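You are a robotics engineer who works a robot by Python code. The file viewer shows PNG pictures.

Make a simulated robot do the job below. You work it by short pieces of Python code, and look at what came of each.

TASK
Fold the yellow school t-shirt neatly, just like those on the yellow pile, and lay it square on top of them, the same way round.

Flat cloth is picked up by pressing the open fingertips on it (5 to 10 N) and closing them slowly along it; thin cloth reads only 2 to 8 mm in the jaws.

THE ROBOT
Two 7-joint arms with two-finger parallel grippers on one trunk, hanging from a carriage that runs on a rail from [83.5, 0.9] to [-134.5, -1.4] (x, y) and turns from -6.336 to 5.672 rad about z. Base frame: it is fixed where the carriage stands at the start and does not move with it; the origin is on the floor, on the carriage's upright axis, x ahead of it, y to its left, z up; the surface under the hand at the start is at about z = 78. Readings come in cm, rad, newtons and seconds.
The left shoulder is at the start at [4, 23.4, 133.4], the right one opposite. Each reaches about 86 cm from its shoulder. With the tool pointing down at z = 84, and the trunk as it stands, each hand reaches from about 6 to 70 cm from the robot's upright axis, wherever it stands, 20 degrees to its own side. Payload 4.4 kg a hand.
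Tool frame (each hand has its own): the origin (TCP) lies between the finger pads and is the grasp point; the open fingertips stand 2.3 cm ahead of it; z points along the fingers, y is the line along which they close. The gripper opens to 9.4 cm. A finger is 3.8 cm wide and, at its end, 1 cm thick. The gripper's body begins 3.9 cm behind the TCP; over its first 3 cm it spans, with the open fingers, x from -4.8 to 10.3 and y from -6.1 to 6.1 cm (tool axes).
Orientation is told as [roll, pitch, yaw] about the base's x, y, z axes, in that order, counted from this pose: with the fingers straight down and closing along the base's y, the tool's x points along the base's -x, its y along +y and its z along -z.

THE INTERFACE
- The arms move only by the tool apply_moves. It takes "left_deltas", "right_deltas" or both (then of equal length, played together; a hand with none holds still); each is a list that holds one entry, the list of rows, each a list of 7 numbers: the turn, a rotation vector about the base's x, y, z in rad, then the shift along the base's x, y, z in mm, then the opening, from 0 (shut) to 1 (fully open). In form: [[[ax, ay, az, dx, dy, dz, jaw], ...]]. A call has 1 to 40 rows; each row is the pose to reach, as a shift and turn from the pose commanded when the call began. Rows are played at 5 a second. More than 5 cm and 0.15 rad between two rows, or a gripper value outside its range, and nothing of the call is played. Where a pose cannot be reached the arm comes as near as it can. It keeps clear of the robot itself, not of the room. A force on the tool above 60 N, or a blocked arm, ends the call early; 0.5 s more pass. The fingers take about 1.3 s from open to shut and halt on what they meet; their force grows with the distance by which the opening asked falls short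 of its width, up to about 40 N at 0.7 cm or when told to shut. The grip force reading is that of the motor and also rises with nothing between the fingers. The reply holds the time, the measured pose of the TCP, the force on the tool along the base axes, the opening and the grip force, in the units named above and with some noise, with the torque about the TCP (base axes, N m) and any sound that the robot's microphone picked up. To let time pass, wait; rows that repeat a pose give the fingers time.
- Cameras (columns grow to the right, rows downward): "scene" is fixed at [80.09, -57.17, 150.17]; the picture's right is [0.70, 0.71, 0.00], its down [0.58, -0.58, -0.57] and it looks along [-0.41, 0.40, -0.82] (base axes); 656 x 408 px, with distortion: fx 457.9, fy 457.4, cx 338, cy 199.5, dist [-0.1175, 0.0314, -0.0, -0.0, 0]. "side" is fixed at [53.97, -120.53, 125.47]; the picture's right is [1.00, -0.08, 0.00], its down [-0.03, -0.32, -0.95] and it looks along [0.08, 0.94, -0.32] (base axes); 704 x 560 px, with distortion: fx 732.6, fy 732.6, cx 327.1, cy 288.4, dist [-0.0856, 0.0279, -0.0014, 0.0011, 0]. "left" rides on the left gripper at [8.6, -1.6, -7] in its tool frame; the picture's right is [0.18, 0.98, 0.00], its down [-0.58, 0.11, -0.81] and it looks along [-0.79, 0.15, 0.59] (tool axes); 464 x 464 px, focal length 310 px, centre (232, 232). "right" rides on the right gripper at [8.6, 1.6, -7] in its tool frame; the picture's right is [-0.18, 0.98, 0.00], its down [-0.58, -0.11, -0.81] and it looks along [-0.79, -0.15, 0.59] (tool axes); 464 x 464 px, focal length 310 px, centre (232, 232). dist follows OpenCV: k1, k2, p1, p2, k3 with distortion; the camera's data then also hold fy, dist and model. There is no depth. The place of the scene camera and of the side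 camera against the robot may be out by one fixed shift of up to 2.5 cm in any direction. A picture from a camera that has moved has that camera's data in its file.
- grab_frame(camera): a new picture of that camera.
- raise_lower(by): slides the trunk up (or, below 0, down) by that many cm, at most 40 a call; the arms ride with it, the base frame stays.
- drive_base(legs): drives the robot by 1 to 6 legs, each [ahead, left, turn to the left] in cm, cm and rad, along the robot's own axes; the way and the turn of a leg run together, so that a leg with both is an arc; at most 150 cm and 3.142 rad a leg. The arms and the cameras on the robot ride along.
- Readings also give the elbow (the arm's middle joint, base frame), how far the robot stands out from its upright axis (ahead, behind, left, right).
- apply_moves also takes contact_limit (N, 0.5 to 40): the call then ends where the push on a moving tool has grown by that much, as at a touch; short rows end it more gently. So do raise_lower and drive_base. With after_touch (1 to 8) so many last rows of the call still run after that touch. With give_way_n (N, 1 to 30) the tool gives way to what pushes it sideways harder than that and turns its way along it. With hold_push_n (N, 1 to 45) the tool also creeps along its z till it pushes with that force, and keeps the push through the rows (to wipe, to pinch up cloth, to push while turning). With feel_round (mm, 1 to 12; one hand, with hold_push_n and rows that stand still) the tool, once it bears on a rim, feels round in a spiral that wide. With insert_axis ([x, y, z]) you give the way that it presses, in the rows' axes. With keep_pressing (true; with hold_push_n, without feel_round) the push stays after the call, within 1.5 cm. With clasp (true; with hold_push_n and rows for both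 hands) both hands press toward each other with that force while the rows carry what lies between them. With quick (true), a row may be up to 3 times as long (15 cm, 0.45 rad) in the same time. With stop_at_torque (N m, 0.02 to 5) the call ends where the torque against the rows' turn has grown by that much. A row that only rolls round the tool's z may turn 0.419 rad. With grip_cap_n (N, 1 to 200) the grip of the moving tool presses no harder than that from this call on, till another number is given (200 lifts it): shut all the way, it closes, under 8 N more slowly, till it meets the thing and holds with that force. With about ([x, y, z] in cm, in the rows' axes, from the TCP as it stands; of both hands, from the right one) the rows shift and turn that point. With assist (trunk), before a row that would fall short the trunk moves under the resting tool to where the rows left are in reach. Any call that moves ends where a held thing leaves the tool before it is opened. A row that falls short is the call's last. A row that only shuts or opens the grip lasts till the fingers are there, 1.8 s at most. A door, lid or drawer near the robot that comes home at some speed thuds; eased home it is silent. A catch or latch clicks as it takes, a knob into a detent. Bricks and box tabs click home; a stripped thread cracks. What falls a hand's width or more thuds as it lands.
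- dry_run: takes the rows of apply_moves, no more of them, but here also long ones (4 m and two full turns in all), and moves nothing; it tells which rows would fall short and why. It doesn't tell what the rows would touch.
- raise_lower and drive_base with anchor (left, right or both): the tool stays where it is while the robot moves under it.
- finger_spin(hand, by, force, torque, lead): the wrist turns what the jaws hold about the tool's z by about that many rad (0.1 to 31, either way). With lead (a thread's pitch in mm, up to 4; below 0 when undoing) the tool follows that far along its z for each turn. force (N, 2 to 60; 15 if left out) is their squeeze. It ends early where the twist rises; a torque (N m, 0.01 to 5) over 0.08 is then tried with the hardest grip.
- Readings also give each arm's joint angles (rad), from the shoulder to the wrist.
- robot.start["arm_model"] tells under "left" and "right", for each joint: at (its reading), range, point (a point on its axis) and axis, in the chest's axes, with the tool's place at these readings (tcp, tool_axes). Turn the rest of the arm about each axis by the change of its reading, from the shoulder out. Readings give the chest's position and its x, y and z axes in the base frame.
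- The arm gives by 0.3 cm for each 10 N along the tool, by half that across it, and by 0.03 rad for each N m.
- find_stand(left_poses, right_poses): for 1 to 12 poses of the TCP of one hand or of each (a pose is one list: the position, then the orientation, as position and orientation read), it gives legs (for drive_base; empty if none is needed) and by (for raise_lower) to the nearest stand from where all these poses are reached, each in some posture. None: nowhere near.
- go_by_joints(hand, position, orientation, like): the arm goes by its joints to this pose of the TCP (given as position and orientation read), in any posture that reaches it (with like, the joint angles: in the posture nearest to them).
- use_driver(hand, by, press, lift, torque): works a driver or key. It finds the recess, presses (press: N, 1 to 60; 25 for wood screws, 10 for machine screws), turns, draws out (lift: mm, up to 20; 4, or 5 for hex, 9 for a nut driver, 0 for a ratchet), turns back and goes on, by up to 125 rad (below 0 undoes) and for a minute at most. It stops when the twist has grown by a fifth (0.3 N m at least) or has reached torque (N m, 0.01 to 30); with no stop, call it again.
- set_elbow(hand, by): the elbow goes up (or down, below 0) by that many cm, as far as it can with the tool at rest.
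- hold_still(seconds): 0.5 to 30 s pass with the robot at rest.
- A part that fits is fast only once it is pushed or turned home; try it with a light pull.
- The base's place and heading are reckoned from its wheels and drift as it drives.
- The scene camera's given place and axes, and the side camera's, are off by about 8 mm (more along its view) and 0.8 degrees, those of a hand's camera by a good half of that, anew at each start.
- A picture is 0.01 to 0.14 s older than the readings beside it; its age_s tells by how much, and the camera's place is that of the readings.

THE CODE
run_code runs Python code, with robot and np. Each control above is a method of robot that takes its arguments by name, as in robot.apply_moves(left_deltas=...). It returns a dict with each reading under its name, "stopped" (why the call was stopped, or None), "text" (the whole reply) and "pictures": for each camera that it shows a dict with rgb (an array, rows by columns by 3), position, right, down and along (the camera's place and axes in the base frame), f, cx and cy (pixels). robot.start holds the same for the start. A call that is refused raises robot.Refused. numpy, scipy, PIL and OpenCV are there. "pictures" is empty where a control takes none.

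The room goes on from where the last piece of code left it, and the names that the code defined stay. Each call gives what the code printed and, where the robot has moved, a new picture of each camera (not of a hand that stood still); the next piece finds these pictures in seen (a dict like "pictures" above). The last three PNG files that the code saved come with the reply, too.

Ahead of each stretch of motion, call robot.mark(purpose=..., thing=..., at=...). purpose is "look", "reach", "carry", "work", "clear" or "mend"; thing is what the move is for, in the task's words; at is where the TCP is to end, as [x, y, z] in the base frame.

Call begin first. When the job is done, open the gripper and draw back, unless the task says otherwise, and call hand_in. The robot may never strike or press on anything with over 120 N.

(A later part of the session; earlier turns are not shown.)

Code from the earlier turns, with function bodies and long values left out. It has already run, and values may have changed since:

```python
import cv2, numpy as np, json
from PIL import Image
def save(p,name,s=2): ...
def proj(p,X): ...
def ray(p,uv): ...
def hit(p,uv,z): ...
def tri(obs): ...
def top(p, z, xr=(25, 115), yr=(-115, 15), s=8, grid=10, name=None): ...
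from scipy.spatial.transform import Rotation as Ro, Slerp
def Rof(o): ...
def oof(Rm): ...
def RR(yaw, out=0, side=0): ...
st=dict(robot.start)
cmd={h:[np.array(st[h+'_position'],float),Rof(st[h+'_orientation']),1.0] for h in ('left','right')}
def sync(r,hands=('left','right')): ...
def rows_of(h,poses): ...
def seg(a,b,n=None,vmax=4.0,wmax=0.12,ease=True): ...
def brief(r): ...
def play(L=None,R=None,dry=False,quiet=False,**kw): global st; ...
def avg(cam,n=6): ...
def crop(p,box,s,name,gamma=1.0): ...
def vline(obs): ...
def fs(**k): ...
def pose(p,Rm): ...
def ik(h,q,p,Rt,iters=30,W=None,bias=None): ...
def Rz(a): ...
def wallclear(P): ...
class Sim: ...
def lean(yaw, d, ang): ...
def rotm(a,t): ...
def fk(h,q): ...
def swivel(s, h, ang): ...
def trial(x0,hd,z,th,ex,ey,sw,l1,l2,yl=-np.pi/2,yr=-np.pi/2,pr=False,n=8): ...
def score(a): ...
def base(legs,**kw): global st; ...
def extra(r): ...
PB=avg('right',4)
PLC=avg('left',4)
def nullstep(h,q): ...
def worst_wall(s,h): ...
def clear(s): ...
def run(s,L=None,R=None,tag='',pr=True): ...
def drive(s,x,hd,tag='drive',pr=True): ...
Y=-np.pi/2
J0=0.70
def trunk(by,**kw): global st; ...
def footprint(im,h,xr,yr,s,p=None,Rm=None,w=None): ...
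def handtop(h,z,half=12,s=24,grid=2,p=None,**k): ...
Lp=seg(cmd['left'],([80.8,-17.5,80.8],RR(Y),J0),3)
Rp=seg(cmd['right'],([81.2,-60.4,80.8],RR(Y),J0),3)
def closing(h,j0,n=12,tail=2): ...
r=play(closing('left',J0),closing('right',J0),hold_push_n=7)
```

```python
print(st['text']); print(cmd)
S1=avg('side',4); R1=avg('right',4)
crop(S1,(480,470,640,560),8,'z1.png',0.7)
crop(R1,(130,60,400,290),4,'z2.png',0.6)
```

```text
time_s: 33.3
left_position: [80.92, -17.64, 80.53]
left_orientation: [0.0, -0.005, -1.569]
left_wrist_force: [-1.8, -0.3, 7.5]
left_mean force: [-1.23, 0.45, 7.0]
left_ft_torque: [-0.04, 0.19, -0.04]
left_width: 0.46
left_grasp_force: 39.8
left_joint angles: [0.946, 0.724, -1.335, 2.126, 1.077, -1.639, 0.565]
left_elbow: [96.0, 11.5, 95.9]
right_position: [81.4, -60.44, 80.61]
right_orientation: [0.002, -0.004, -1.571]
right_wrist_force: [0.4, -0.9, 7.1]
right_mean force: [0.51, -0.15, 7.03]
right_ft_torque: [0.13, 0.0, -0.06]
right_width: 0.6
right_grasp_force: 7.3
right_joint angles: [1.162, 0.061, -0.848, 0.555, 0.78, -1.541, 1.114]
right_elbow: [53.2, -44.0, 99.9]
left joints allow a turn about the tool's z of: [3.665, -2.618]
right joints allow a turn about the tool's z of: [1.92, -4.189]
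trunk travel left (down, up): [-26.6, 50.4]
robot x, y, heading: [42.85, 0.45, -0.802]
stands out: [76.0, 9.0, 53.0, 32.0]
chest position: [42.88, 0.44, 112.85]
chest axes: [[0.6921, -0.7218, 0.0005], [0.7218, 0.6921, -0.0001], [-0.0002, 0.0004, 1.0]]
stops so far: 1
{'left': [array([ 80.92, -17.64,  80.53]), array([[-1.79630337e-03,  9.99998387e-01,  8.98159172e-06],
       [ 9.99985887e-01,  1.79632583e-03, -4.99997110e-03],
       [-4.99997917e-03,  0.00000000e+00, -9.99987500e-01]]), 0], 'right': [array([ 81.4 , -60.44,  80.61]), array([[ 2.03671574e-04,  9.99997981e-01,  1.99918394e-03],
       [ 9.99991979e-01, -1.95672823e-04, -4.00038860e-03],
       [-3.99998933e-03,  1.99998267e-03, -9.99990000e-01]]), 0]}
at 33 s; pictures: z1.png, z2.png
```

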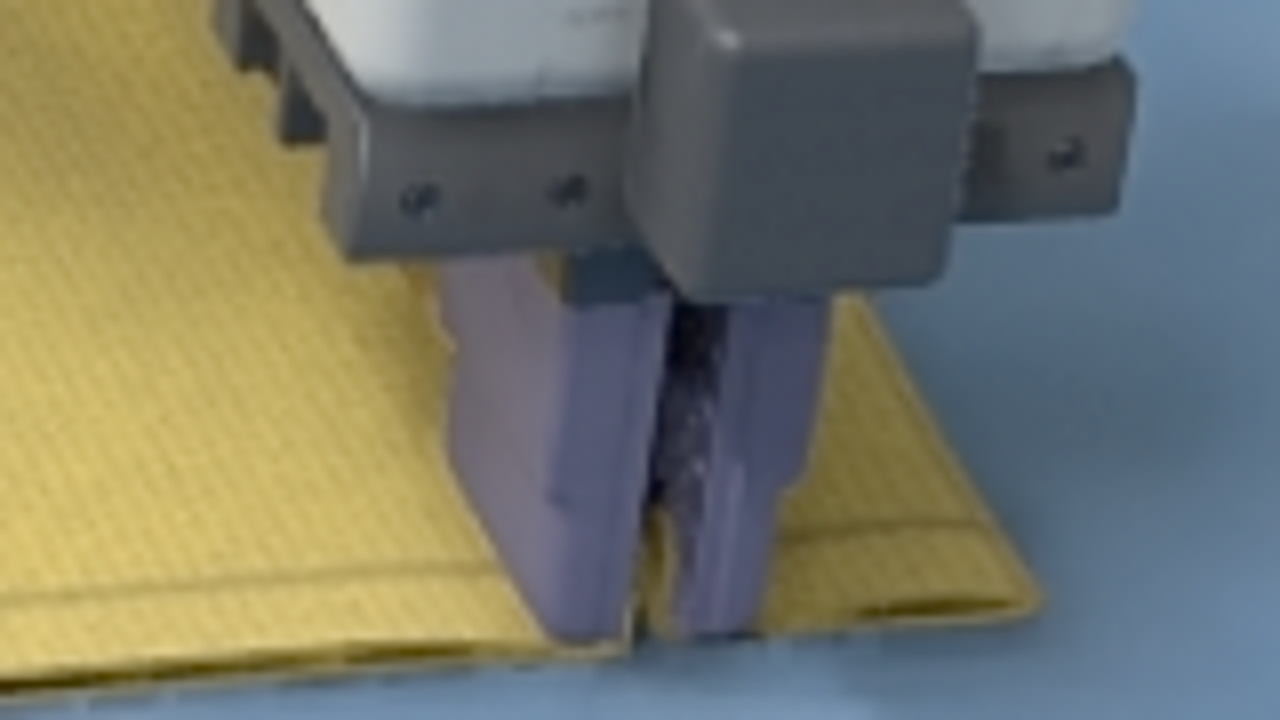

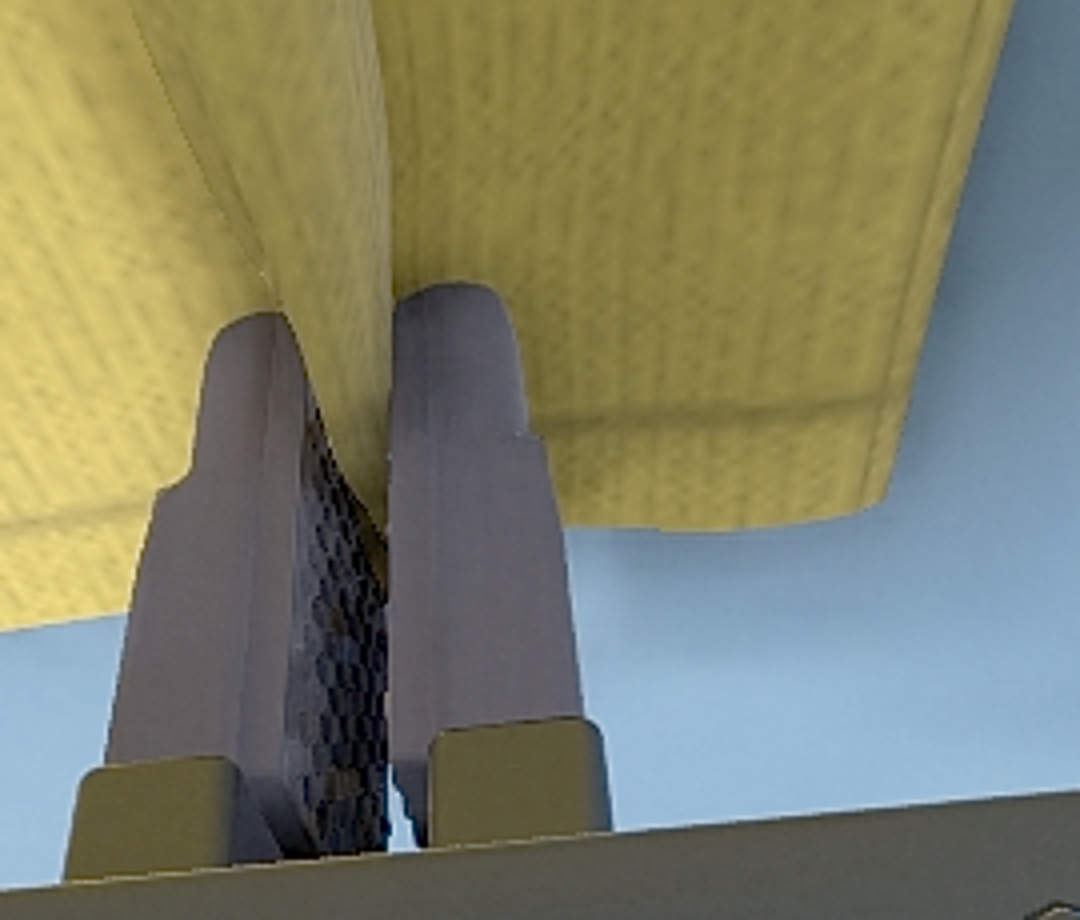

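```python
th=-0.7; v=Rz(th)@[0,1,0]; u=Rz(th)@[1,0,0]; SEP=43.0
c0=(cmd['left'][0]+cmd['right'][0])/2
eC=np.array([40,-50,0.])+SEP/2*v; hC=eC+37.5*u
def sm(t): t=np.clip(t,0,1); return 3*t*t-2*t**3
def pair(c,a,ln,j=0,sep=SEP):
    vv=Rz(a)@[0,1,0]; uu=Rz(a)@[1,0,0]; Rm=lean(Y+a,uu,ln)
    return (c+vv*sep/2,Rm,j),(c-vv*sep/2,Rm,j)
N=28; liftL=[];liftR=[]
for i in range(1,N+1):
    t=i/N; z=80.55+(118.5-80.55)*(0.45*t+0.55*sm(t)); w=sm((t-0.1)/0.85)
    c=c0*(1-w)+hC*w; c[2]=z
    a,b=pair(c,0.011*(1-w)+th*w,0.3*w); liftL.append(a); liftR.append(b)
s=Sim(st); s.run(liftL,liftR,'lift'); play(liftL,liftR,dry=True)
robot.mark(purpose="work",thing="yellow t-shirt",at=[float(x) for x in liftL[-1][0]])
r=play(liftL[:10],liftR[:10]); extra(r)
```

```text
lift       err 0.0 wall/arms/trunk/table/worstwall [ 4. 24. 12. 11.  4.] lim (0.23, 6) (0.19, 6) elb [ 92.  -7. 123.] [ 42. -53. 118.]
every row is in reach
t 35.9 stopped None
left [84.44, -21.66, 92.4] [0.07, 0.004, -1.71] F [-1.2, 1.0, -2.1] w 0.45 g 39.9 elb [98.3, 7.0, 103.6]
right [78.2, -64.31, 92.52] [0.065, 0.003, -1.716] F [1.2, -0.2, 0.4] w 0.58 g 7.2 elb [49.2, -48.4, 102.6]
  ! stops so far: 1
at 36 s; pictures: scene, right, left, side
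```

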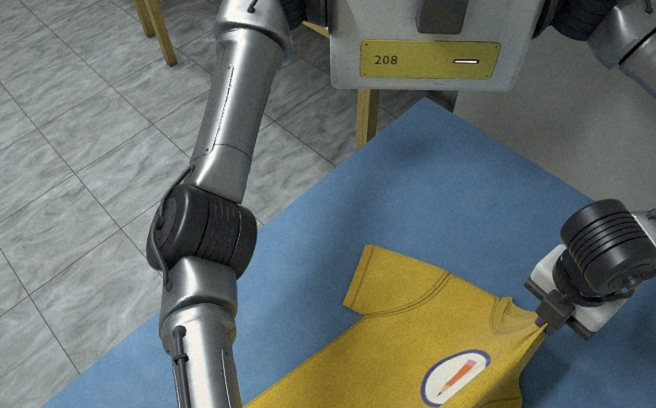

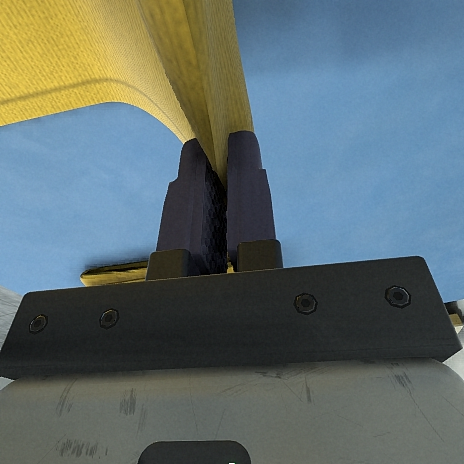

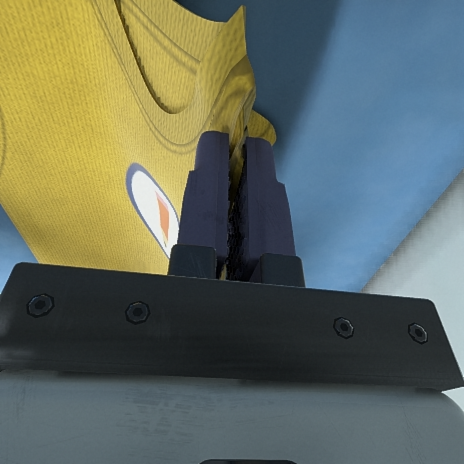

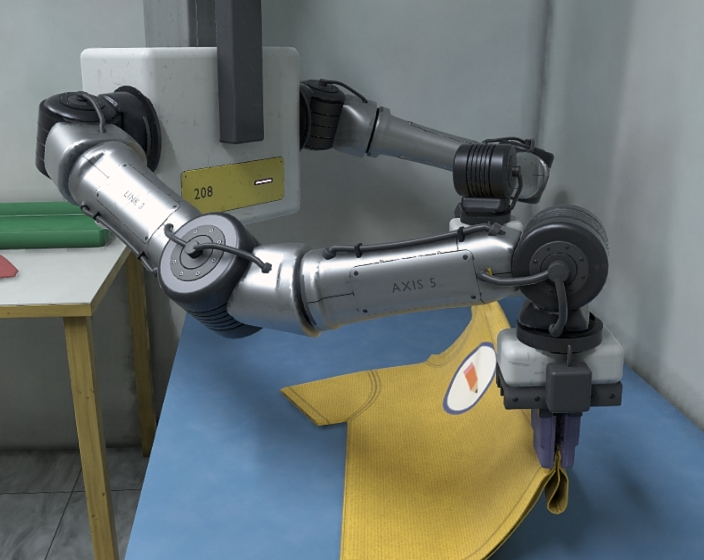

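```python
r=play(liftL[10:],liftR[10:]); extra(r)
```

```text
t 43.6 stopped None
left [96.31, -41.11, 118.15] [0.302, 0.005, -2.269] F [0.1, -0.4, -0.8] w 0.45 g 40.1 elb [92.1, -7.5, 122.0]
right [68.52, -74.09, 118.28] [0.297, 0.002, -2.269] F [1.0, -0.4, 0.0] w 0.58 g 6.4 elb [44.6, -52.5, 116.1]
  ! stops so far: 1
at 44 s; pictures: scene, right, left, side
```

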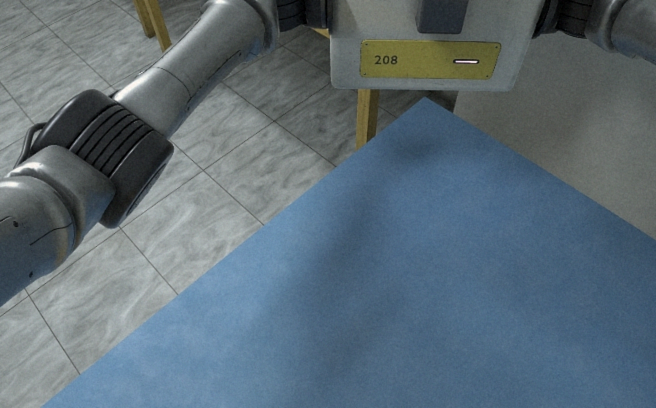

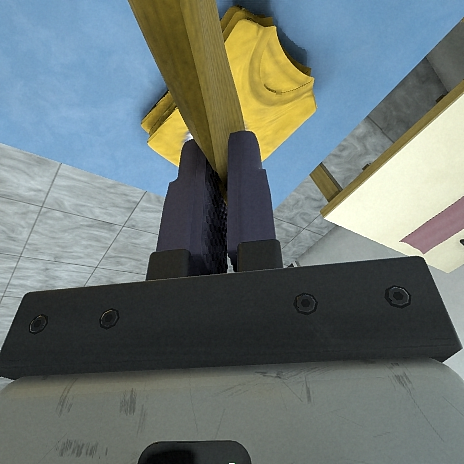

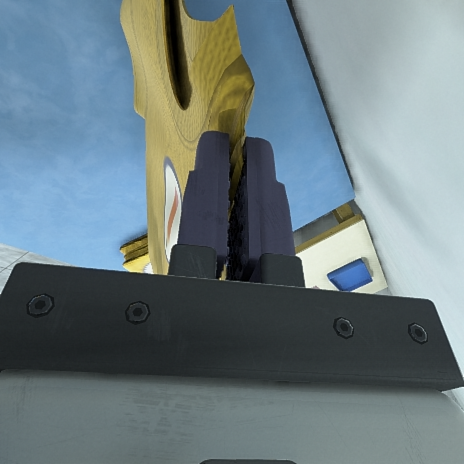

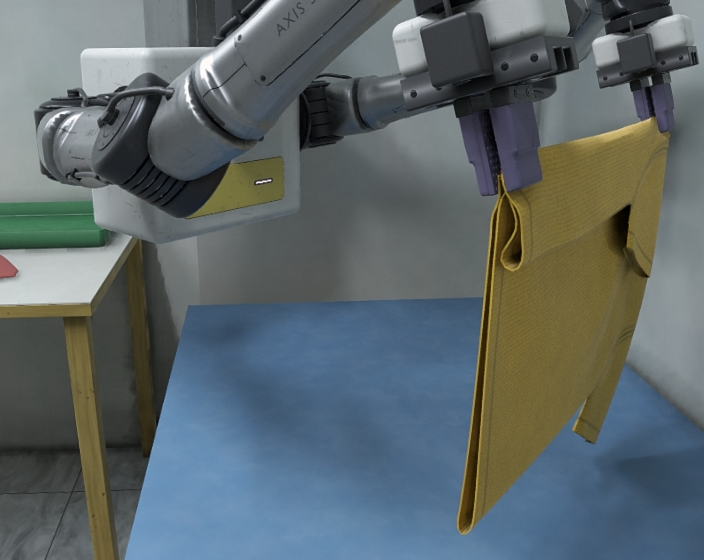

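```python
def onplane(p,uv,P0_,n):
    d=ray(p,uv); t=((P0_-p['position'])@n)/(d@n); return p['position']+t*d
tipR=cmd['right'][0]+cmd['right'][1]@[0,0,2.3]
for nm,uv in (('sleeve tip',(593,442)),('cuff low',(574,431)),('hem corner',(465,533)),('flap corner',(512,268))):
    X=onplane(seen['side'],uv,tipR,u); print(nm,X.round(1),'along',((X-tipR)@v).round(1))
eC=np.array([40,-50,0.])+SEP/2*v-1.5*u
N=36; layL=[];layR=[]
for i in range(1,N+1):
    t=i/N; w=0.6*t+0.4*sm(t)
    c=hC*(1-w)+eC*w; c[2]=118.5+(82.0-118.5)*w
    a,b=pair(c,th,0.3+0.4*w); layL.append(a); layR.append(b)
print(layL[-1][0],layR[-1][0])
s=Sim(st); s.run(layL,layR,'lay'); print(s.q); play(layL,layR,dry=True);
```

```text
sleeve tip [ 91.6 -48.   80.8] along 34.8
cuff low [ 85.6 -55.1  86.7] along 25.4
hem corner [ 68.  -76.   90.7] along -1.8
flap corner [ 71.1 -72.4 110.3] along 2.9
[ 66.55409727 -16.14545942  82.        ] [ 38.85273672 -49.03367347  82.        ]
lay        err 0.0 wall/arms/trunk/table/worstwall [ 5. 23.  3. 10.  2.] lim (0.06, 4) (0.0, 7) elb [ 89. -12. 106.] [  3. -46. 111.]
{'left': array([ 1.43497661,  0.10187952, -2.24449224,  2.44992631,  0.57414535,
       -1.87461725,  1.02719878]), 'right': array([ 0.30660102,  1.59100021, -1.09874912,  2.44829124,  0.11246932,
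       -0.79610166,  2.99912997])}
every row is in reach
at 44 s; pictures: scene, side
```

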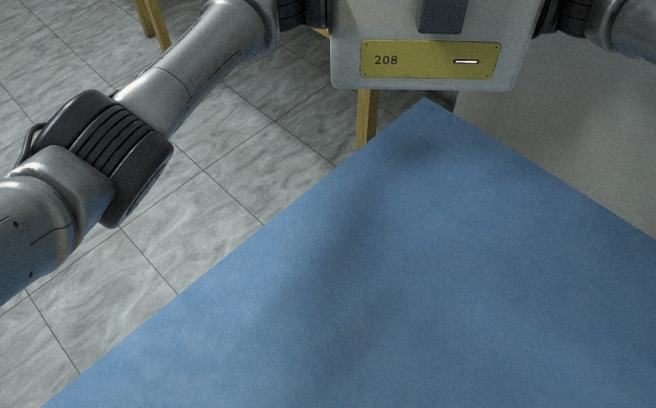

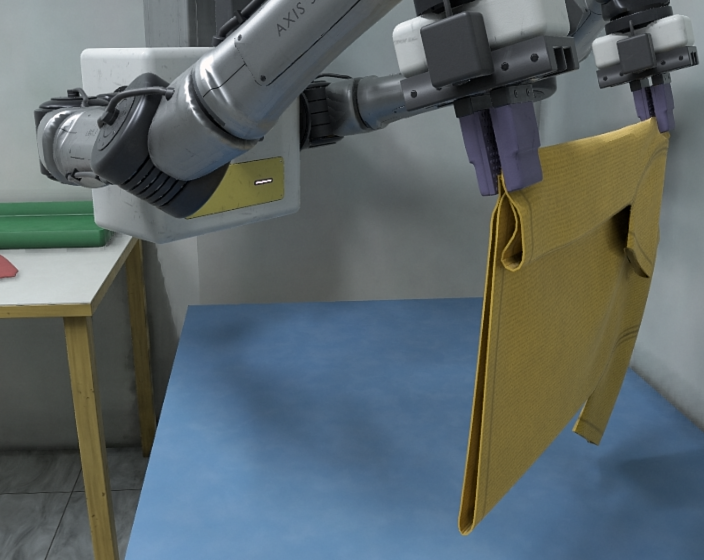

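```python
N=36; layL=[];layR=[]
for i in range(1,N+1):
    t=i/N; w=0.6*t+0.4*sm(t); d=36.5*w
    sH=(d*d/8 if d<4 else d-2)/34.5
    c=hC*(1-sH)+eC*sH; c[2]=118.5-d
    a,b=pair(c,th,0.3+0.33*w); layL.append(a); layR.append(b)
s=Sim(st); s.run(layL,layR,'lay'); play(layL,layR,dry=True)
robot.mark(purpose="work",thing="yellow t-shirt",at=[float(x) for x in layL[-1][0]])
r=play(layL[:27],layR[:27]); extra(r); print(r['left_joint angles'],r['right_joint angles'])
```

```text
lay        err 0.0 wall/arms/trunk/table/worstwall [ 5. 23.  4. 11.  3.] lim (0.06, 4) (0.07, 4) elb [ 91. -10. 104.] [  3. -46. 111.]
every row is in reach
t 50.0 stopped None
left [73.12, -21.63, 89.37] [0.565, 0.009, -2.267] F [0.5, -0.4, -0.7] w 0.43 g 39.9 elb [95.8, -2.2, 105.99]
right [45.37, -54.58, 89.51] [0.56, 0.01, -2.273] F [0.5, -0.5, 1.4] w 0.58 g 6.5 elb [6.1, -47.8, 105.6]
  ! stops so far: 1
[1.391, 0.435, -1.766, 2.391, 0.77, -1.794, 0.478] [0.349, 1.382, -0.59, 2.334, 0.874, -1.124, 2.426]
at 50 s; pictures: scene, right, left, side
```

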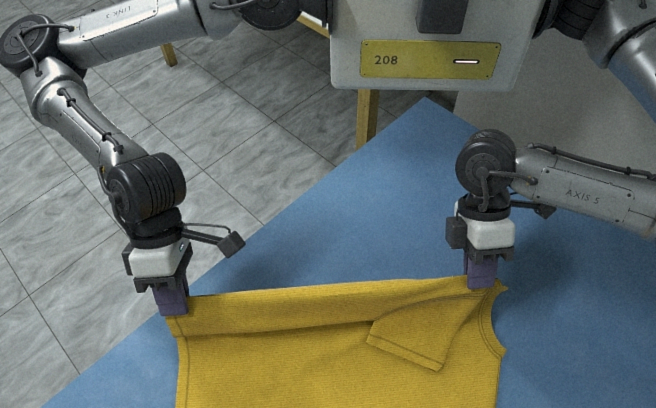

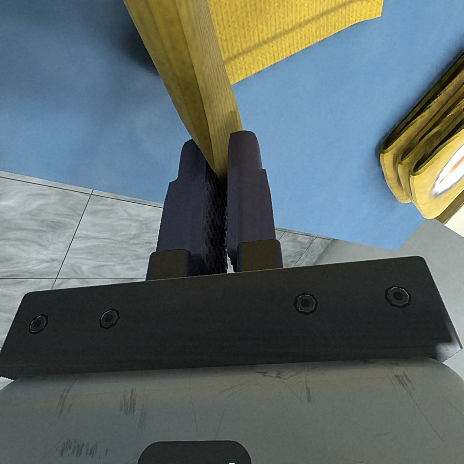

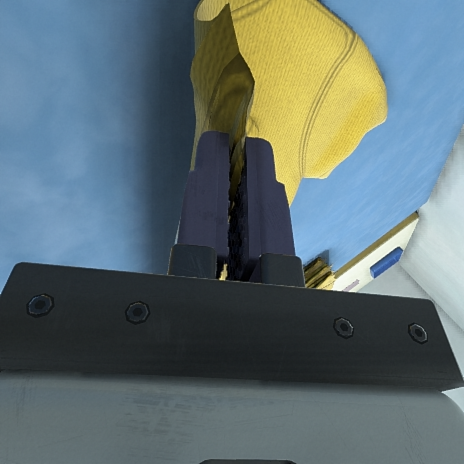

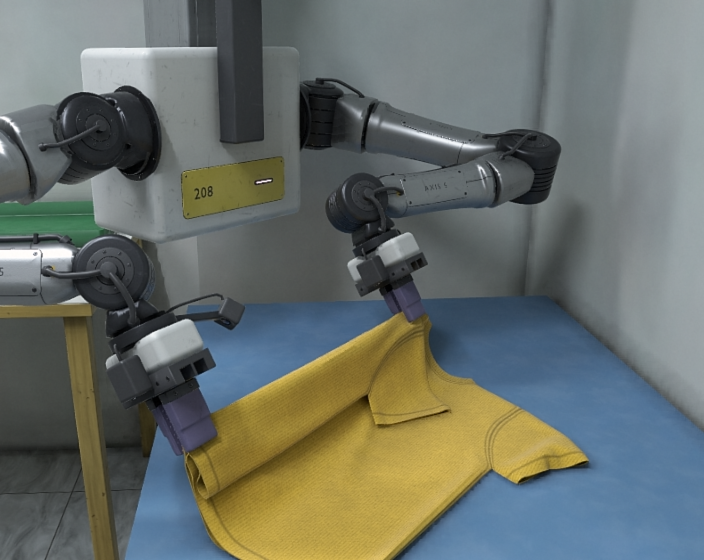

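```python
def dz(P,d): n=len(P); return [(p+[0,0,d*(i+1)/n],Rm,j) for i,(p,Rm,j) in enumerate(P)]
r=play(dz(layL[27:],-0.3),dz(layR[27:],-0.3)); extra(r); print(r['left_joint angles'],r['right_joint angles'])
```

```text
t 52.8 stopped None
left [66.47, -15.99, 81.37] [0.634, 0.003, -2.267] F [0.0, -0.4, -0.2] w 0.43 g 40.1 elb [91.1, -7.2, 100.4]
right [38.74, -48.9, 81.51] [0.63, 0.005, -2.269] F [1.7, 1.2, 0.4] w 0.58 g 6.4 elb [3.2, -46.2, 110.9]
  ! stops so far: 1
[1.271, 0.236, -2.096, 2.442, 0.508, -1.927, 0.817] [0.012, 1.574, -0.771, 2.435, 0.257, -0.808, 2.894]
at 53 s; pictures: scene, right, left, side
```

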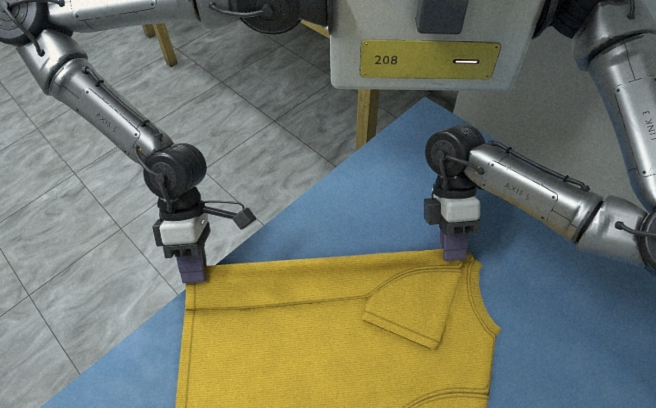

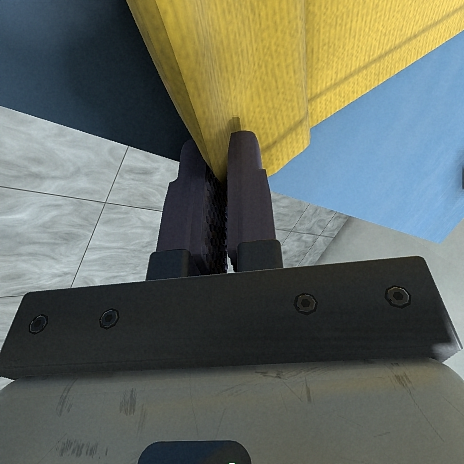

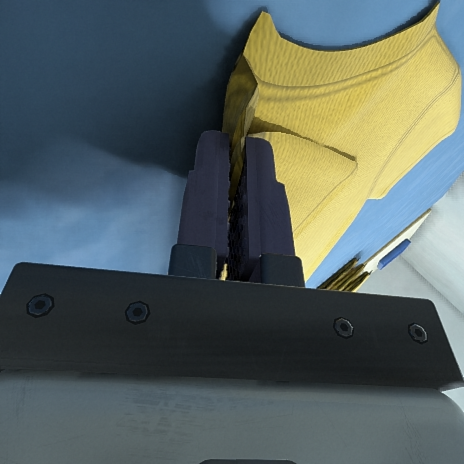

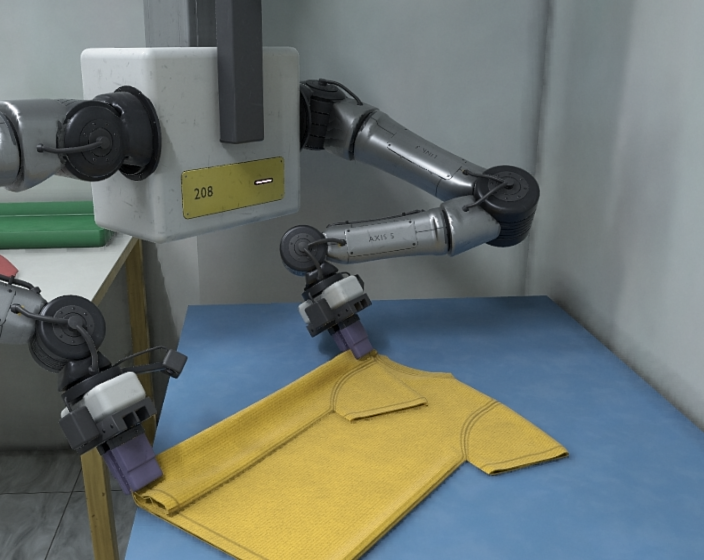

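```python
O=np.array([40.,-50,0])   # shirt frame: a along u (away from robot), b along v (toward the collar)
def W(a,b,z=0): return O+a*u+b*v+np.array([0,0,z])
def AB(X): X=np.asarray(X,float); return np.array([(X-O)[:2]@u[:2],(X-O)[:2]@v[:2]])
def topS(p,z,ar=(-8,44),br=(-8,54),s=14,grid=5):
    As=np.arange(ar[1],ar[0],-1/s); Bs=np.arange(br[1],br[0],-1/s); Bg,Ag=np.meshgrid(Bs,As)
    X=O+Ag[...,None]*u+Bg[...,None]*v; X[...,2]=z
    uv=proj(p,X).astype(np.float32); im=np.ascontiguousarray(cv2.remap(p['rgb'],uv[...,0],uv[...,1],cv2.INTER_CUBIC)); ov=im.copy()
    ga=range(int(np.ceil(ar[0]/grid))*grid,int(ar[1])+1,grid); gb=range(int(np.ceil(br[0]/grid))*grid,int(br[1])+1,grid)
    for a in ga: cv2.line(ov,(0,int(round((ar[1]-a)*s))),(im.shape[1],int(round((ar[1]-a)*s))),(255,255,255),1)
    for b in gb: cv2.line(ov,(int(round((br[1]-b)*s)),0),(int(round((br[1]-b)*s)),im.shape[0]),(255,255,255),1)
    im=cv2.addWeighted(ov,0.35,im,0.65,0)
    for a in ga: cv2.putText(im,str(a),(2,int((ar[1]-a)*s)-2),0,0.45,(255,60,60),1)
    for b in gb: cv2.putText(im,str(b),(int((br[1]-b)*s)+2,12),0,0.45,(255,60,60),1)
    return im
def sv(im,n): Image.fromarray(im).save(n)
S2=avg('side',4); C2=avg('scene',4)
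sv(topS(S2,78.3),'z1.png'); sv(topS(C2,78.3),'z2.png')
print(AB(cmd['left'][0]),AB(cmd['right'][0]))
```

```text
[-1.5 43. ] [-1.50000000e+00  1.89307626e-16]
at 53 s; pictures: z1.png, z2.png
```

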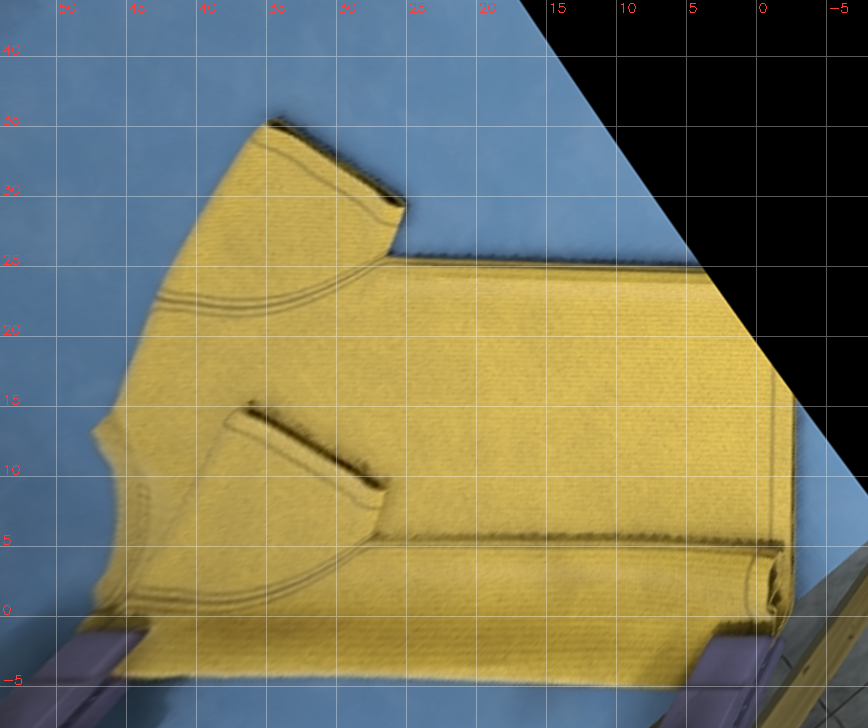

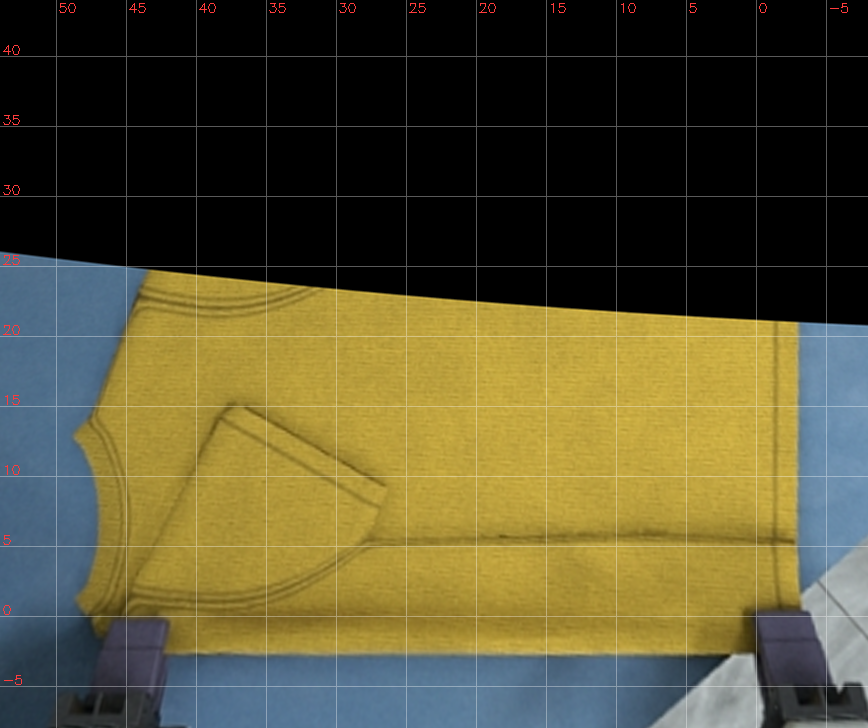

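```python
from scipy.interpolate import CubicSpline, PchipInterpolator
def spline(keys,ts):
    # keys: poses (p,R,j) at row numbers ts (first = present, 0)
    P=np.array([k[0] for k in keys],float); Jw=np.array([k[2] for k in keys],float)
    rv=[np.zeros(3)]; Rb=keys[len(keys)//2][1]
    rv=np.array([Ro.from_matrix(k[1]@Rb.T).as_rotvec() for k in keys])
    f=PchipInterpolator(ts,np.c_[P,rv,Jw]); out=[]
    for t in range(1,int(ts[-1])+1):
        y=f(t); out.append((y[:3],Ro.from_rotvec(y[3:6]).as_matrix()@Rb,float(np.clip(y[6],0,1))))
    return out
def steps(P,h):
    Q=[tuple(cmd[h])]+P
    return round(max(np.linalg.norm(np.array(a[0])-b[0]) for a,b in zip(Q,Q[1:])),1),round(max(np.linalg.norm(Ro.from_matrix(a[1]@b[1].T).as_rotvec()) for a,b in zip(Q,Q[1:])),3)
def TS(dyaw,ln):
    d=Rz(dyaw)@u; return lean(Y+th+dyaw,d,ln)
J1=5.5/9.4; CU=-0.55
nL=Rz(CU)@u; mL=W(29.5,33.2); mR=W(20.9,-0.2)
hovL=mL+nL*2.75+[0,0,83.0]; hovR=mR+u*2.75+[0,0,83.0]
def rel(h,hov,dy):
    p=cmd[h][0]; 
    return spline([tuple(cmd[h]),(p-0.1*u+[0,0,0.1],TS(0,0.62),0.2),(p-0.3*u+[0,0,0.4],TS(0,0.6),0.27),(p-2.4*u+[0,0,3.0],TS(0,0.42),0.27),(p-1.8*u+[0,0,6.2],TS(0,0.25),0.3),
                   ((p+hov)/2*[1,1,0]+[0,0,88.5],TS(dy/2,0.1),0.5),(hov+[0,0,1.5],TS(dy,0),J1),(hov,TS(dy,0),J1)],[0,2,4,8,11,16,22,24])
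Lp=rel('left',hovL,CU); Rp=rel('right',hovR,0); print(steps(Lp,'left'),steps(Rp,'right'))
def foldpath(m0,af,z0,z1,dy0,dy1,l1,N=24,k=0.88,w=0.5):
    # m0: shirt-frame place of the inner fingertip's pad edge; returns TCP poses
    out=[]; Rr=m0[0]-af
    for i in range(1,N+1):
        t=i/N; t=0.5*t+0.5*sm(t); ph=np.pi*t
        tip=W(af+Rr*np.cos(ph),m0[1],z0+(z1-z0)*t+k*Rr*np.sin(ph)-(z1-z0)*0.5*np.sin(ph))
        Rm=TS(dy0+(dy1-dy0)*(1-np.cos(ph))/2,l1*sm((t-0.15)/0.85))
        out.append((tip-Rm@[0,-w/2,2.3],Rm,0))
    return out
print('tool y',RR(Y+th)[:,1],u)
s=Sim(st); s.run(Lp,Rp,'reach'); print(s.q)
FL=foldpath((29.5,33.2),17.2,78.25,80.6,CU,-CU,0.75); FR=foldpath((20.9,-0.2),17.0,78.25,79.6,0,0,0.75)
s.run(FL,FR,'fold'); print(s.q)
play(Lp,Rp,dry=True);
```

```text
(np.float64(4.9), np.float64(0.077)) (np.float64(3.6), np.float64(0.062))
tool y [ 0.76484219 -0.64421769  0.        ] [ 0.76484219 -0.64421769  0.        ]
reach      err 0.5 wall/arms/trunk/table/worstwall [ 6. 15.  3. 10.  3.] lim (0.0, 4) (0.0, 4) elb [ 86. -15. 110.] [ 28. -52.  96.]
{'left': array([ 1.53707994, -0.02077951, -2.01652972,  0.91993441,  1.8244183 ,
       -1.19967549, -1.11827447]), 'right': array([ 0.89039669,  0.75528362, -0.84594758,  1.44642495,  1.06700727,
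       -1.70544381,  1.94672806])}
fold       err 0.0 wall/arms/trunk/table/worstwall [ 6. 12.  9.  9. 10.] lim (0.13, 2) (0.32, 6) elb [ 79. -20. 113.] [  8. -47.  99.]
{'left': array([ 1.63395978, -0.25215272, -2.18397576,  1.93939312,  1.20529656,
       -1.69591783,  1.35778934]), 'right': array([ 0.23189521,  1.19938191, -0.64677613,  2.14636296,  0.48694443,
       -0.90898331,  2.46348723])}
left hand would fall short: row 9, 10 (row 9: joint 4 at its end (1 is at the shoulder); short by 1.2 cm and 0.052 rad; another posture of the arm reaches the last pose; with assist the robot looks for a place from which the rows are in reach)
at 53 s; pictures: scene, side
```

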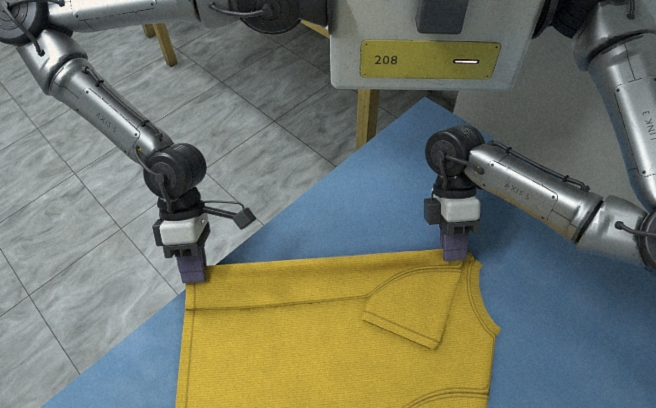

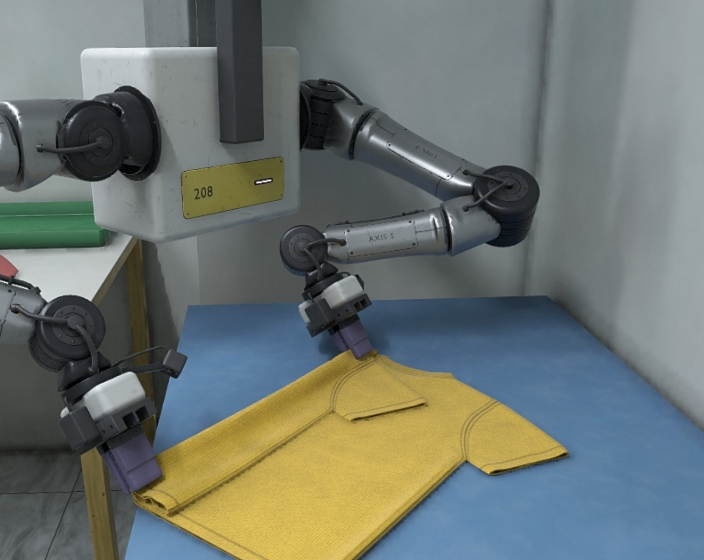

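```python
def rel(h,hov,dy):
    p=cmd[h][0]; 
    return spline([tuple(cmd[h]),(p-0.1*u+[0,0,0.1],TS(0,0.61),0.2),(p-0.3*u+[0,0,0.4],TS(0,0.56),0.27),(p-2.2*u+[0,0,2.7],TS(0,0.3),0.27),(p-1.5*u+[0,0,5.6],TS(0,0.1),0.3),
                   ((p+hov)/2*[1,1,0]+[0,0,88.0],TS(dy/2,0.0),0.5),(hov+[0,0,1.5],TS(dy,0),J1),(hov,TS(dy,0),J1)],[0,2,4,8,11,17,24,26])
Lp=rel('left',hovL,CU); Rp=rel('right',hovR,0); print(steps(Lp,'left'),steps(Rp,'right'))
s=Sim(st); s.run(Lp,Rp,'reach')
d=play(Lp,Rp,dry=True)
if 'every row' in d['text']:
    robot.mark(purpose="reach",thing="sleeve and hem corner of the yellow t-shirt",at=[float(x) for x in hovL])
    r=play(Lp,Rp); extra(r)
```

```text
(np.float64(4.1), np.float64(0.075)) (np.float64(3.0), np.float64(0.075))
reach      err 0.0 wall/arms/trunk/table/worstwall [ 6. 15.  4. 10.  3.] lim (0.02, 4) (0.04, 4) elb [ 86. -15. 107.] [ 28. -53.  97.]
every row is in reach
t 58.7 stopped None
left [84.79, -46.1, 82.62] [0.002, 0.003, -2.817] F [-1.3, 0.2, -0.7] w 5.5 g 0.2 elb [86.5, -14.1, 105.5]
right [57.82, -65.31, 82.77] [0.004, 0.007, -2.271] F [0.4, 0.0, 2.2] w 5.44 g 0.1 elb [28.1, -52.0, 95.6]
  ! stops so far: 1
at 59 s; pictures: scene, right, left, side
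```

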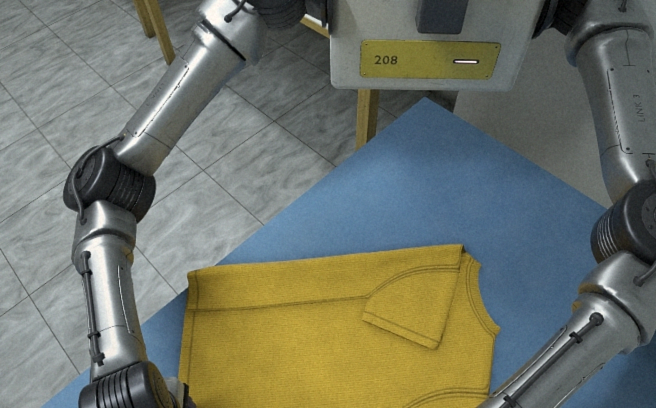

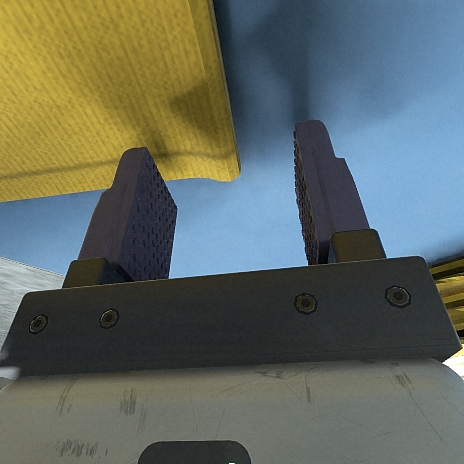

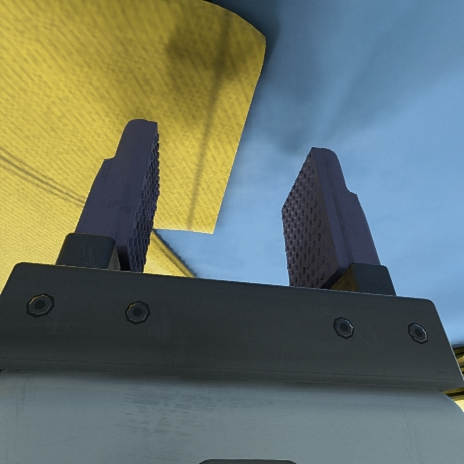

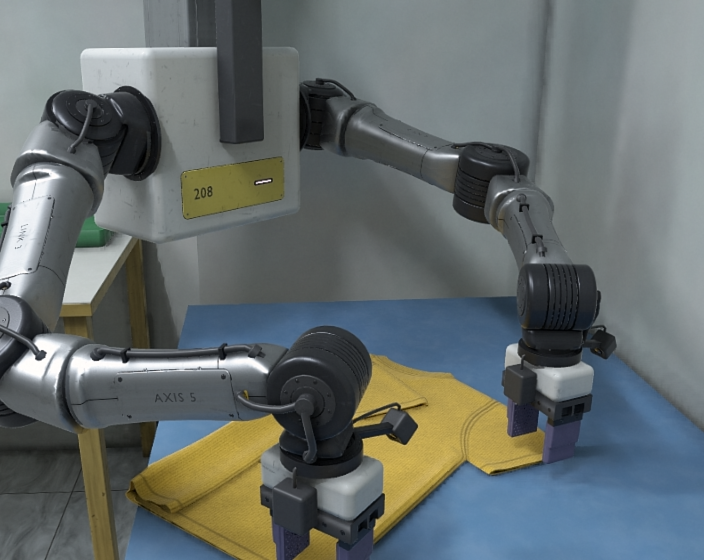

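```python
def footS(im,h,ar,br,s):
    p=np.array(st[h+'_position']); Rm=cmd[h][1]; w=st[h+'_width']
    for sg in (-1,1):
        c=[AB(p+Rm@[a,sg*(w/2+b),2.3]) for a,b in ((-1.9,0),(1.9,0),(1.9,1),(-1.9,1))]
        cv2.polylines(im,[np.array([[(br[1]-q[1])*s,(ar[1]-q[0])*s] for q in c]).round().astype(np.int32)],True,(255,0,0),1)
    return im
a=footS(topS(seen['left'],78.4,(20,42),(20,44),24,2),'left',(20,42),(20,44),24)
b=footS(topS(seen['right'],78.4,(12,34),(-10,14),24,2),'right',(12,34),(-10,14),24)
sv(np.hstack([a,b]),'z1.png'); sv(topS(avg('scene',3),78.6,(-8,26)),'z2.png')
```

```text
at 59 s; pictures: z1.png, z2.png
```

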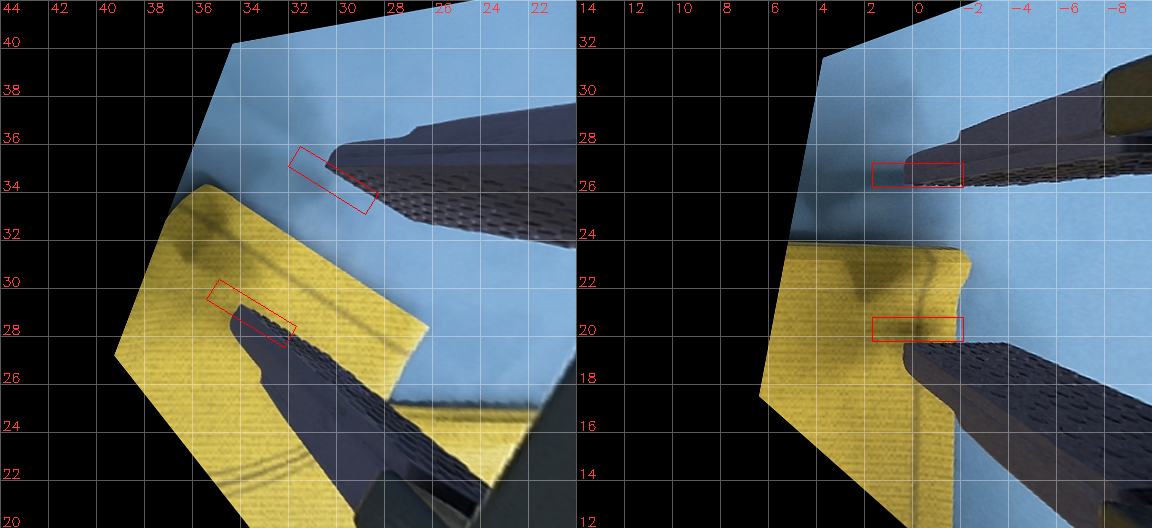

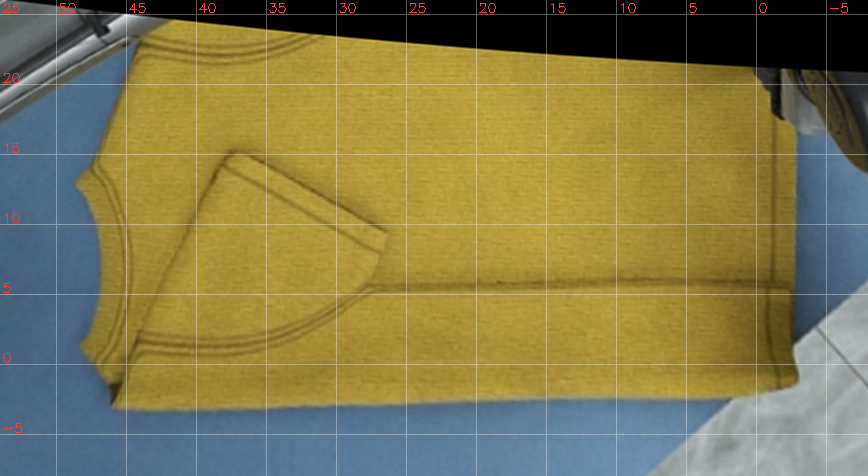

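```python
mLs=(28.2,33.2); mRs=(19.9,0.2); mL=W(*mLs); mR=W(*mRs)
Lp=seg(cmd['left'],(mL+nL*2.75+[0,0,80.85],TS(CU,0),J1),4); Rp=seg(cmd['right'],(mR+u*2.75+[0,0,80.8],TS(0,0),J1),4)
r=play(Lp,Rp); extra(r)
def sweep(h,n,w0,still=4,wend=0.5,steps_=10):
    p,Rm,_=cmd[h]; out=[(p.copy(),Rm,w0/9.4)]*still
    for w in np.linspace(w0,1.3,steps_+1)[1:]: out.append((p-n*(w0-w)/2,Rm,w/9.4))
    out+=[(p-n*(w0-wend)/2,Rm,0)]*3
    return out
robot.mark(purpose="work",thing="sleeve and hem corner of the yellow t-shirt",at=[float(x) for x in mL+[0,0,80.55]])
r=play(sweep('left',nL,5.5),sweep('right',u,5.5),hold_push_n=7); extra(r)
```

```text
t 60.1 stopped None
left [83.75, -45.28, 80.56] [0.002, 0.003, -2.817] F [0.9, 0.3, 0.6] w 5.49 g 0.2 elb [86.8, -13.7, 104.7]
right [57.32, -64.47, 80.64] [0.004, 0.007, -2.271] F [1.4, -2.8, 4.4] w 5.44 g 0.1 elb [27.3, -51.4, 94.6]
  ! stops so far: 1
t 63.8 stopped None
left [83.05, -43.17, 80.51] [0.007, 0.005, -2.822] F [-0.1, -0.8, 8.4] w 0.53 g 7.8 elb [88.8, -11.8, 104.6]
right [55.52, -63.01, 80.57] [0.007, 0.004, -2.276] F [2.9, -2.0, 6.2] w 0.43 g 8.1 elb [24.9, -51.1, 94.3]
  ! stops so far: 1
at 64 s; pictures: scene, right, left, side
```

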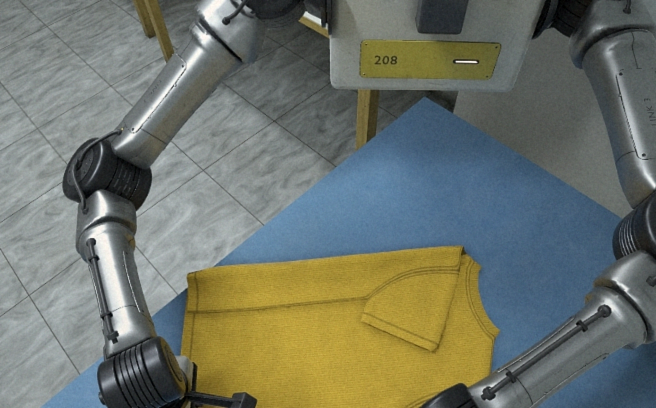

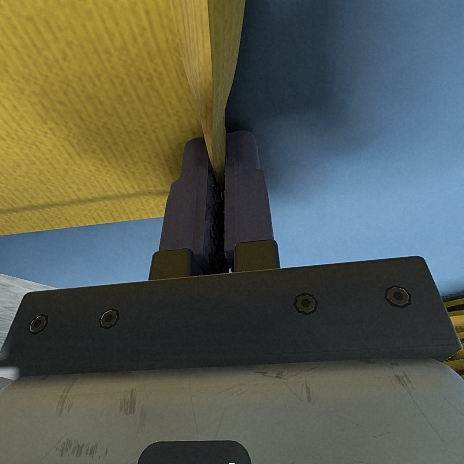

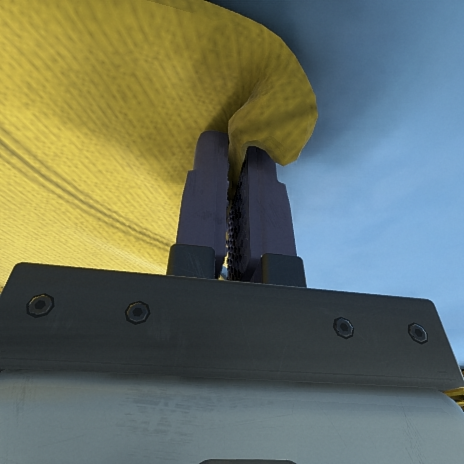

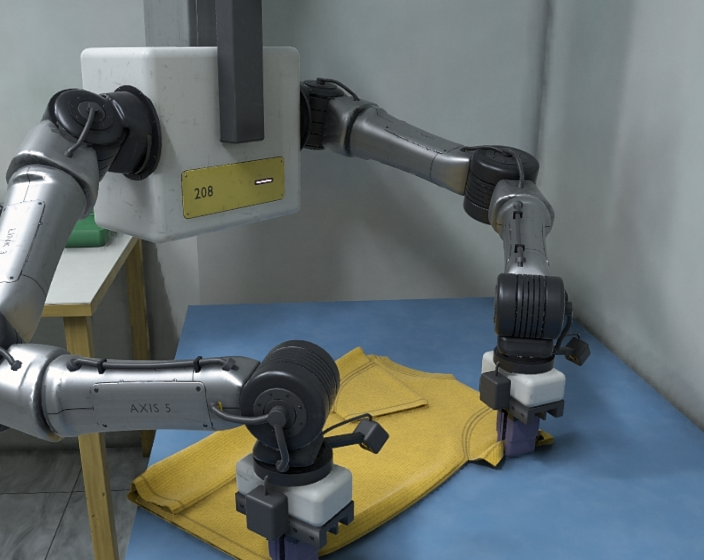

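```python
tipL=AB(cmd['left'][0]+cmd['left'][1]@[0,-0.26,2.3]); tipR=AB(cmd['right'][0]+cmd['right'][1]@[0,-0.22,2.3]); print(tipL,tipR)
FL=foldpath(tipL,17.3,78.45,80.9,CU,-CU,0.75,N=26); FR=foldpath(tipR,16.8,78.5,79.9,0,0,0.75,N=26)
print(steps(FL,'left'),steps(FR,'right'))
s=Sim(st); s.run(FL,FR,'fold'); d=play(FL,FR,dry=True)
robot.mark(purpose="work",thing="yellow t-shirt",at=[float(x) for x in FL[-1][0]])
if 'every row' in d['text']:
    r=play(FL[:21],FR[:21]); extra(r)
```

```text
[28.32470483 33.09497817] [20.04777878  0.05792843]
(np.float64(1.8), np.float64(0.104)) (np.float64(0.6), np.float64(0.063))
fold       err 0.0 wall/arms/trunk/table/worstwall [ 6. 12. 10.  9. 10.] lim (0.16, 6) (0.29, 6) elb [ 81. -19. 112.] [  9. -46.  97.]
every row is in reach
t 68.6 stopped None
left [65.62, -28.91, 85.75] [0.688, 0.0, -1.773] F [-0.5, 1.4, -0.3] w 0.49 g 6.7 elb [83.8, -17.1, 111.6]
right [49.58, -57.84, 82.26] [0.688, 0.003, -2.267] F [1.2, -0.7, 1.3] w 0.43 g 7.7 elb [9.4, -46.5, 96.7]
  ! stops so far: 1
at 69 s; pictures: scene, right, left, side
```

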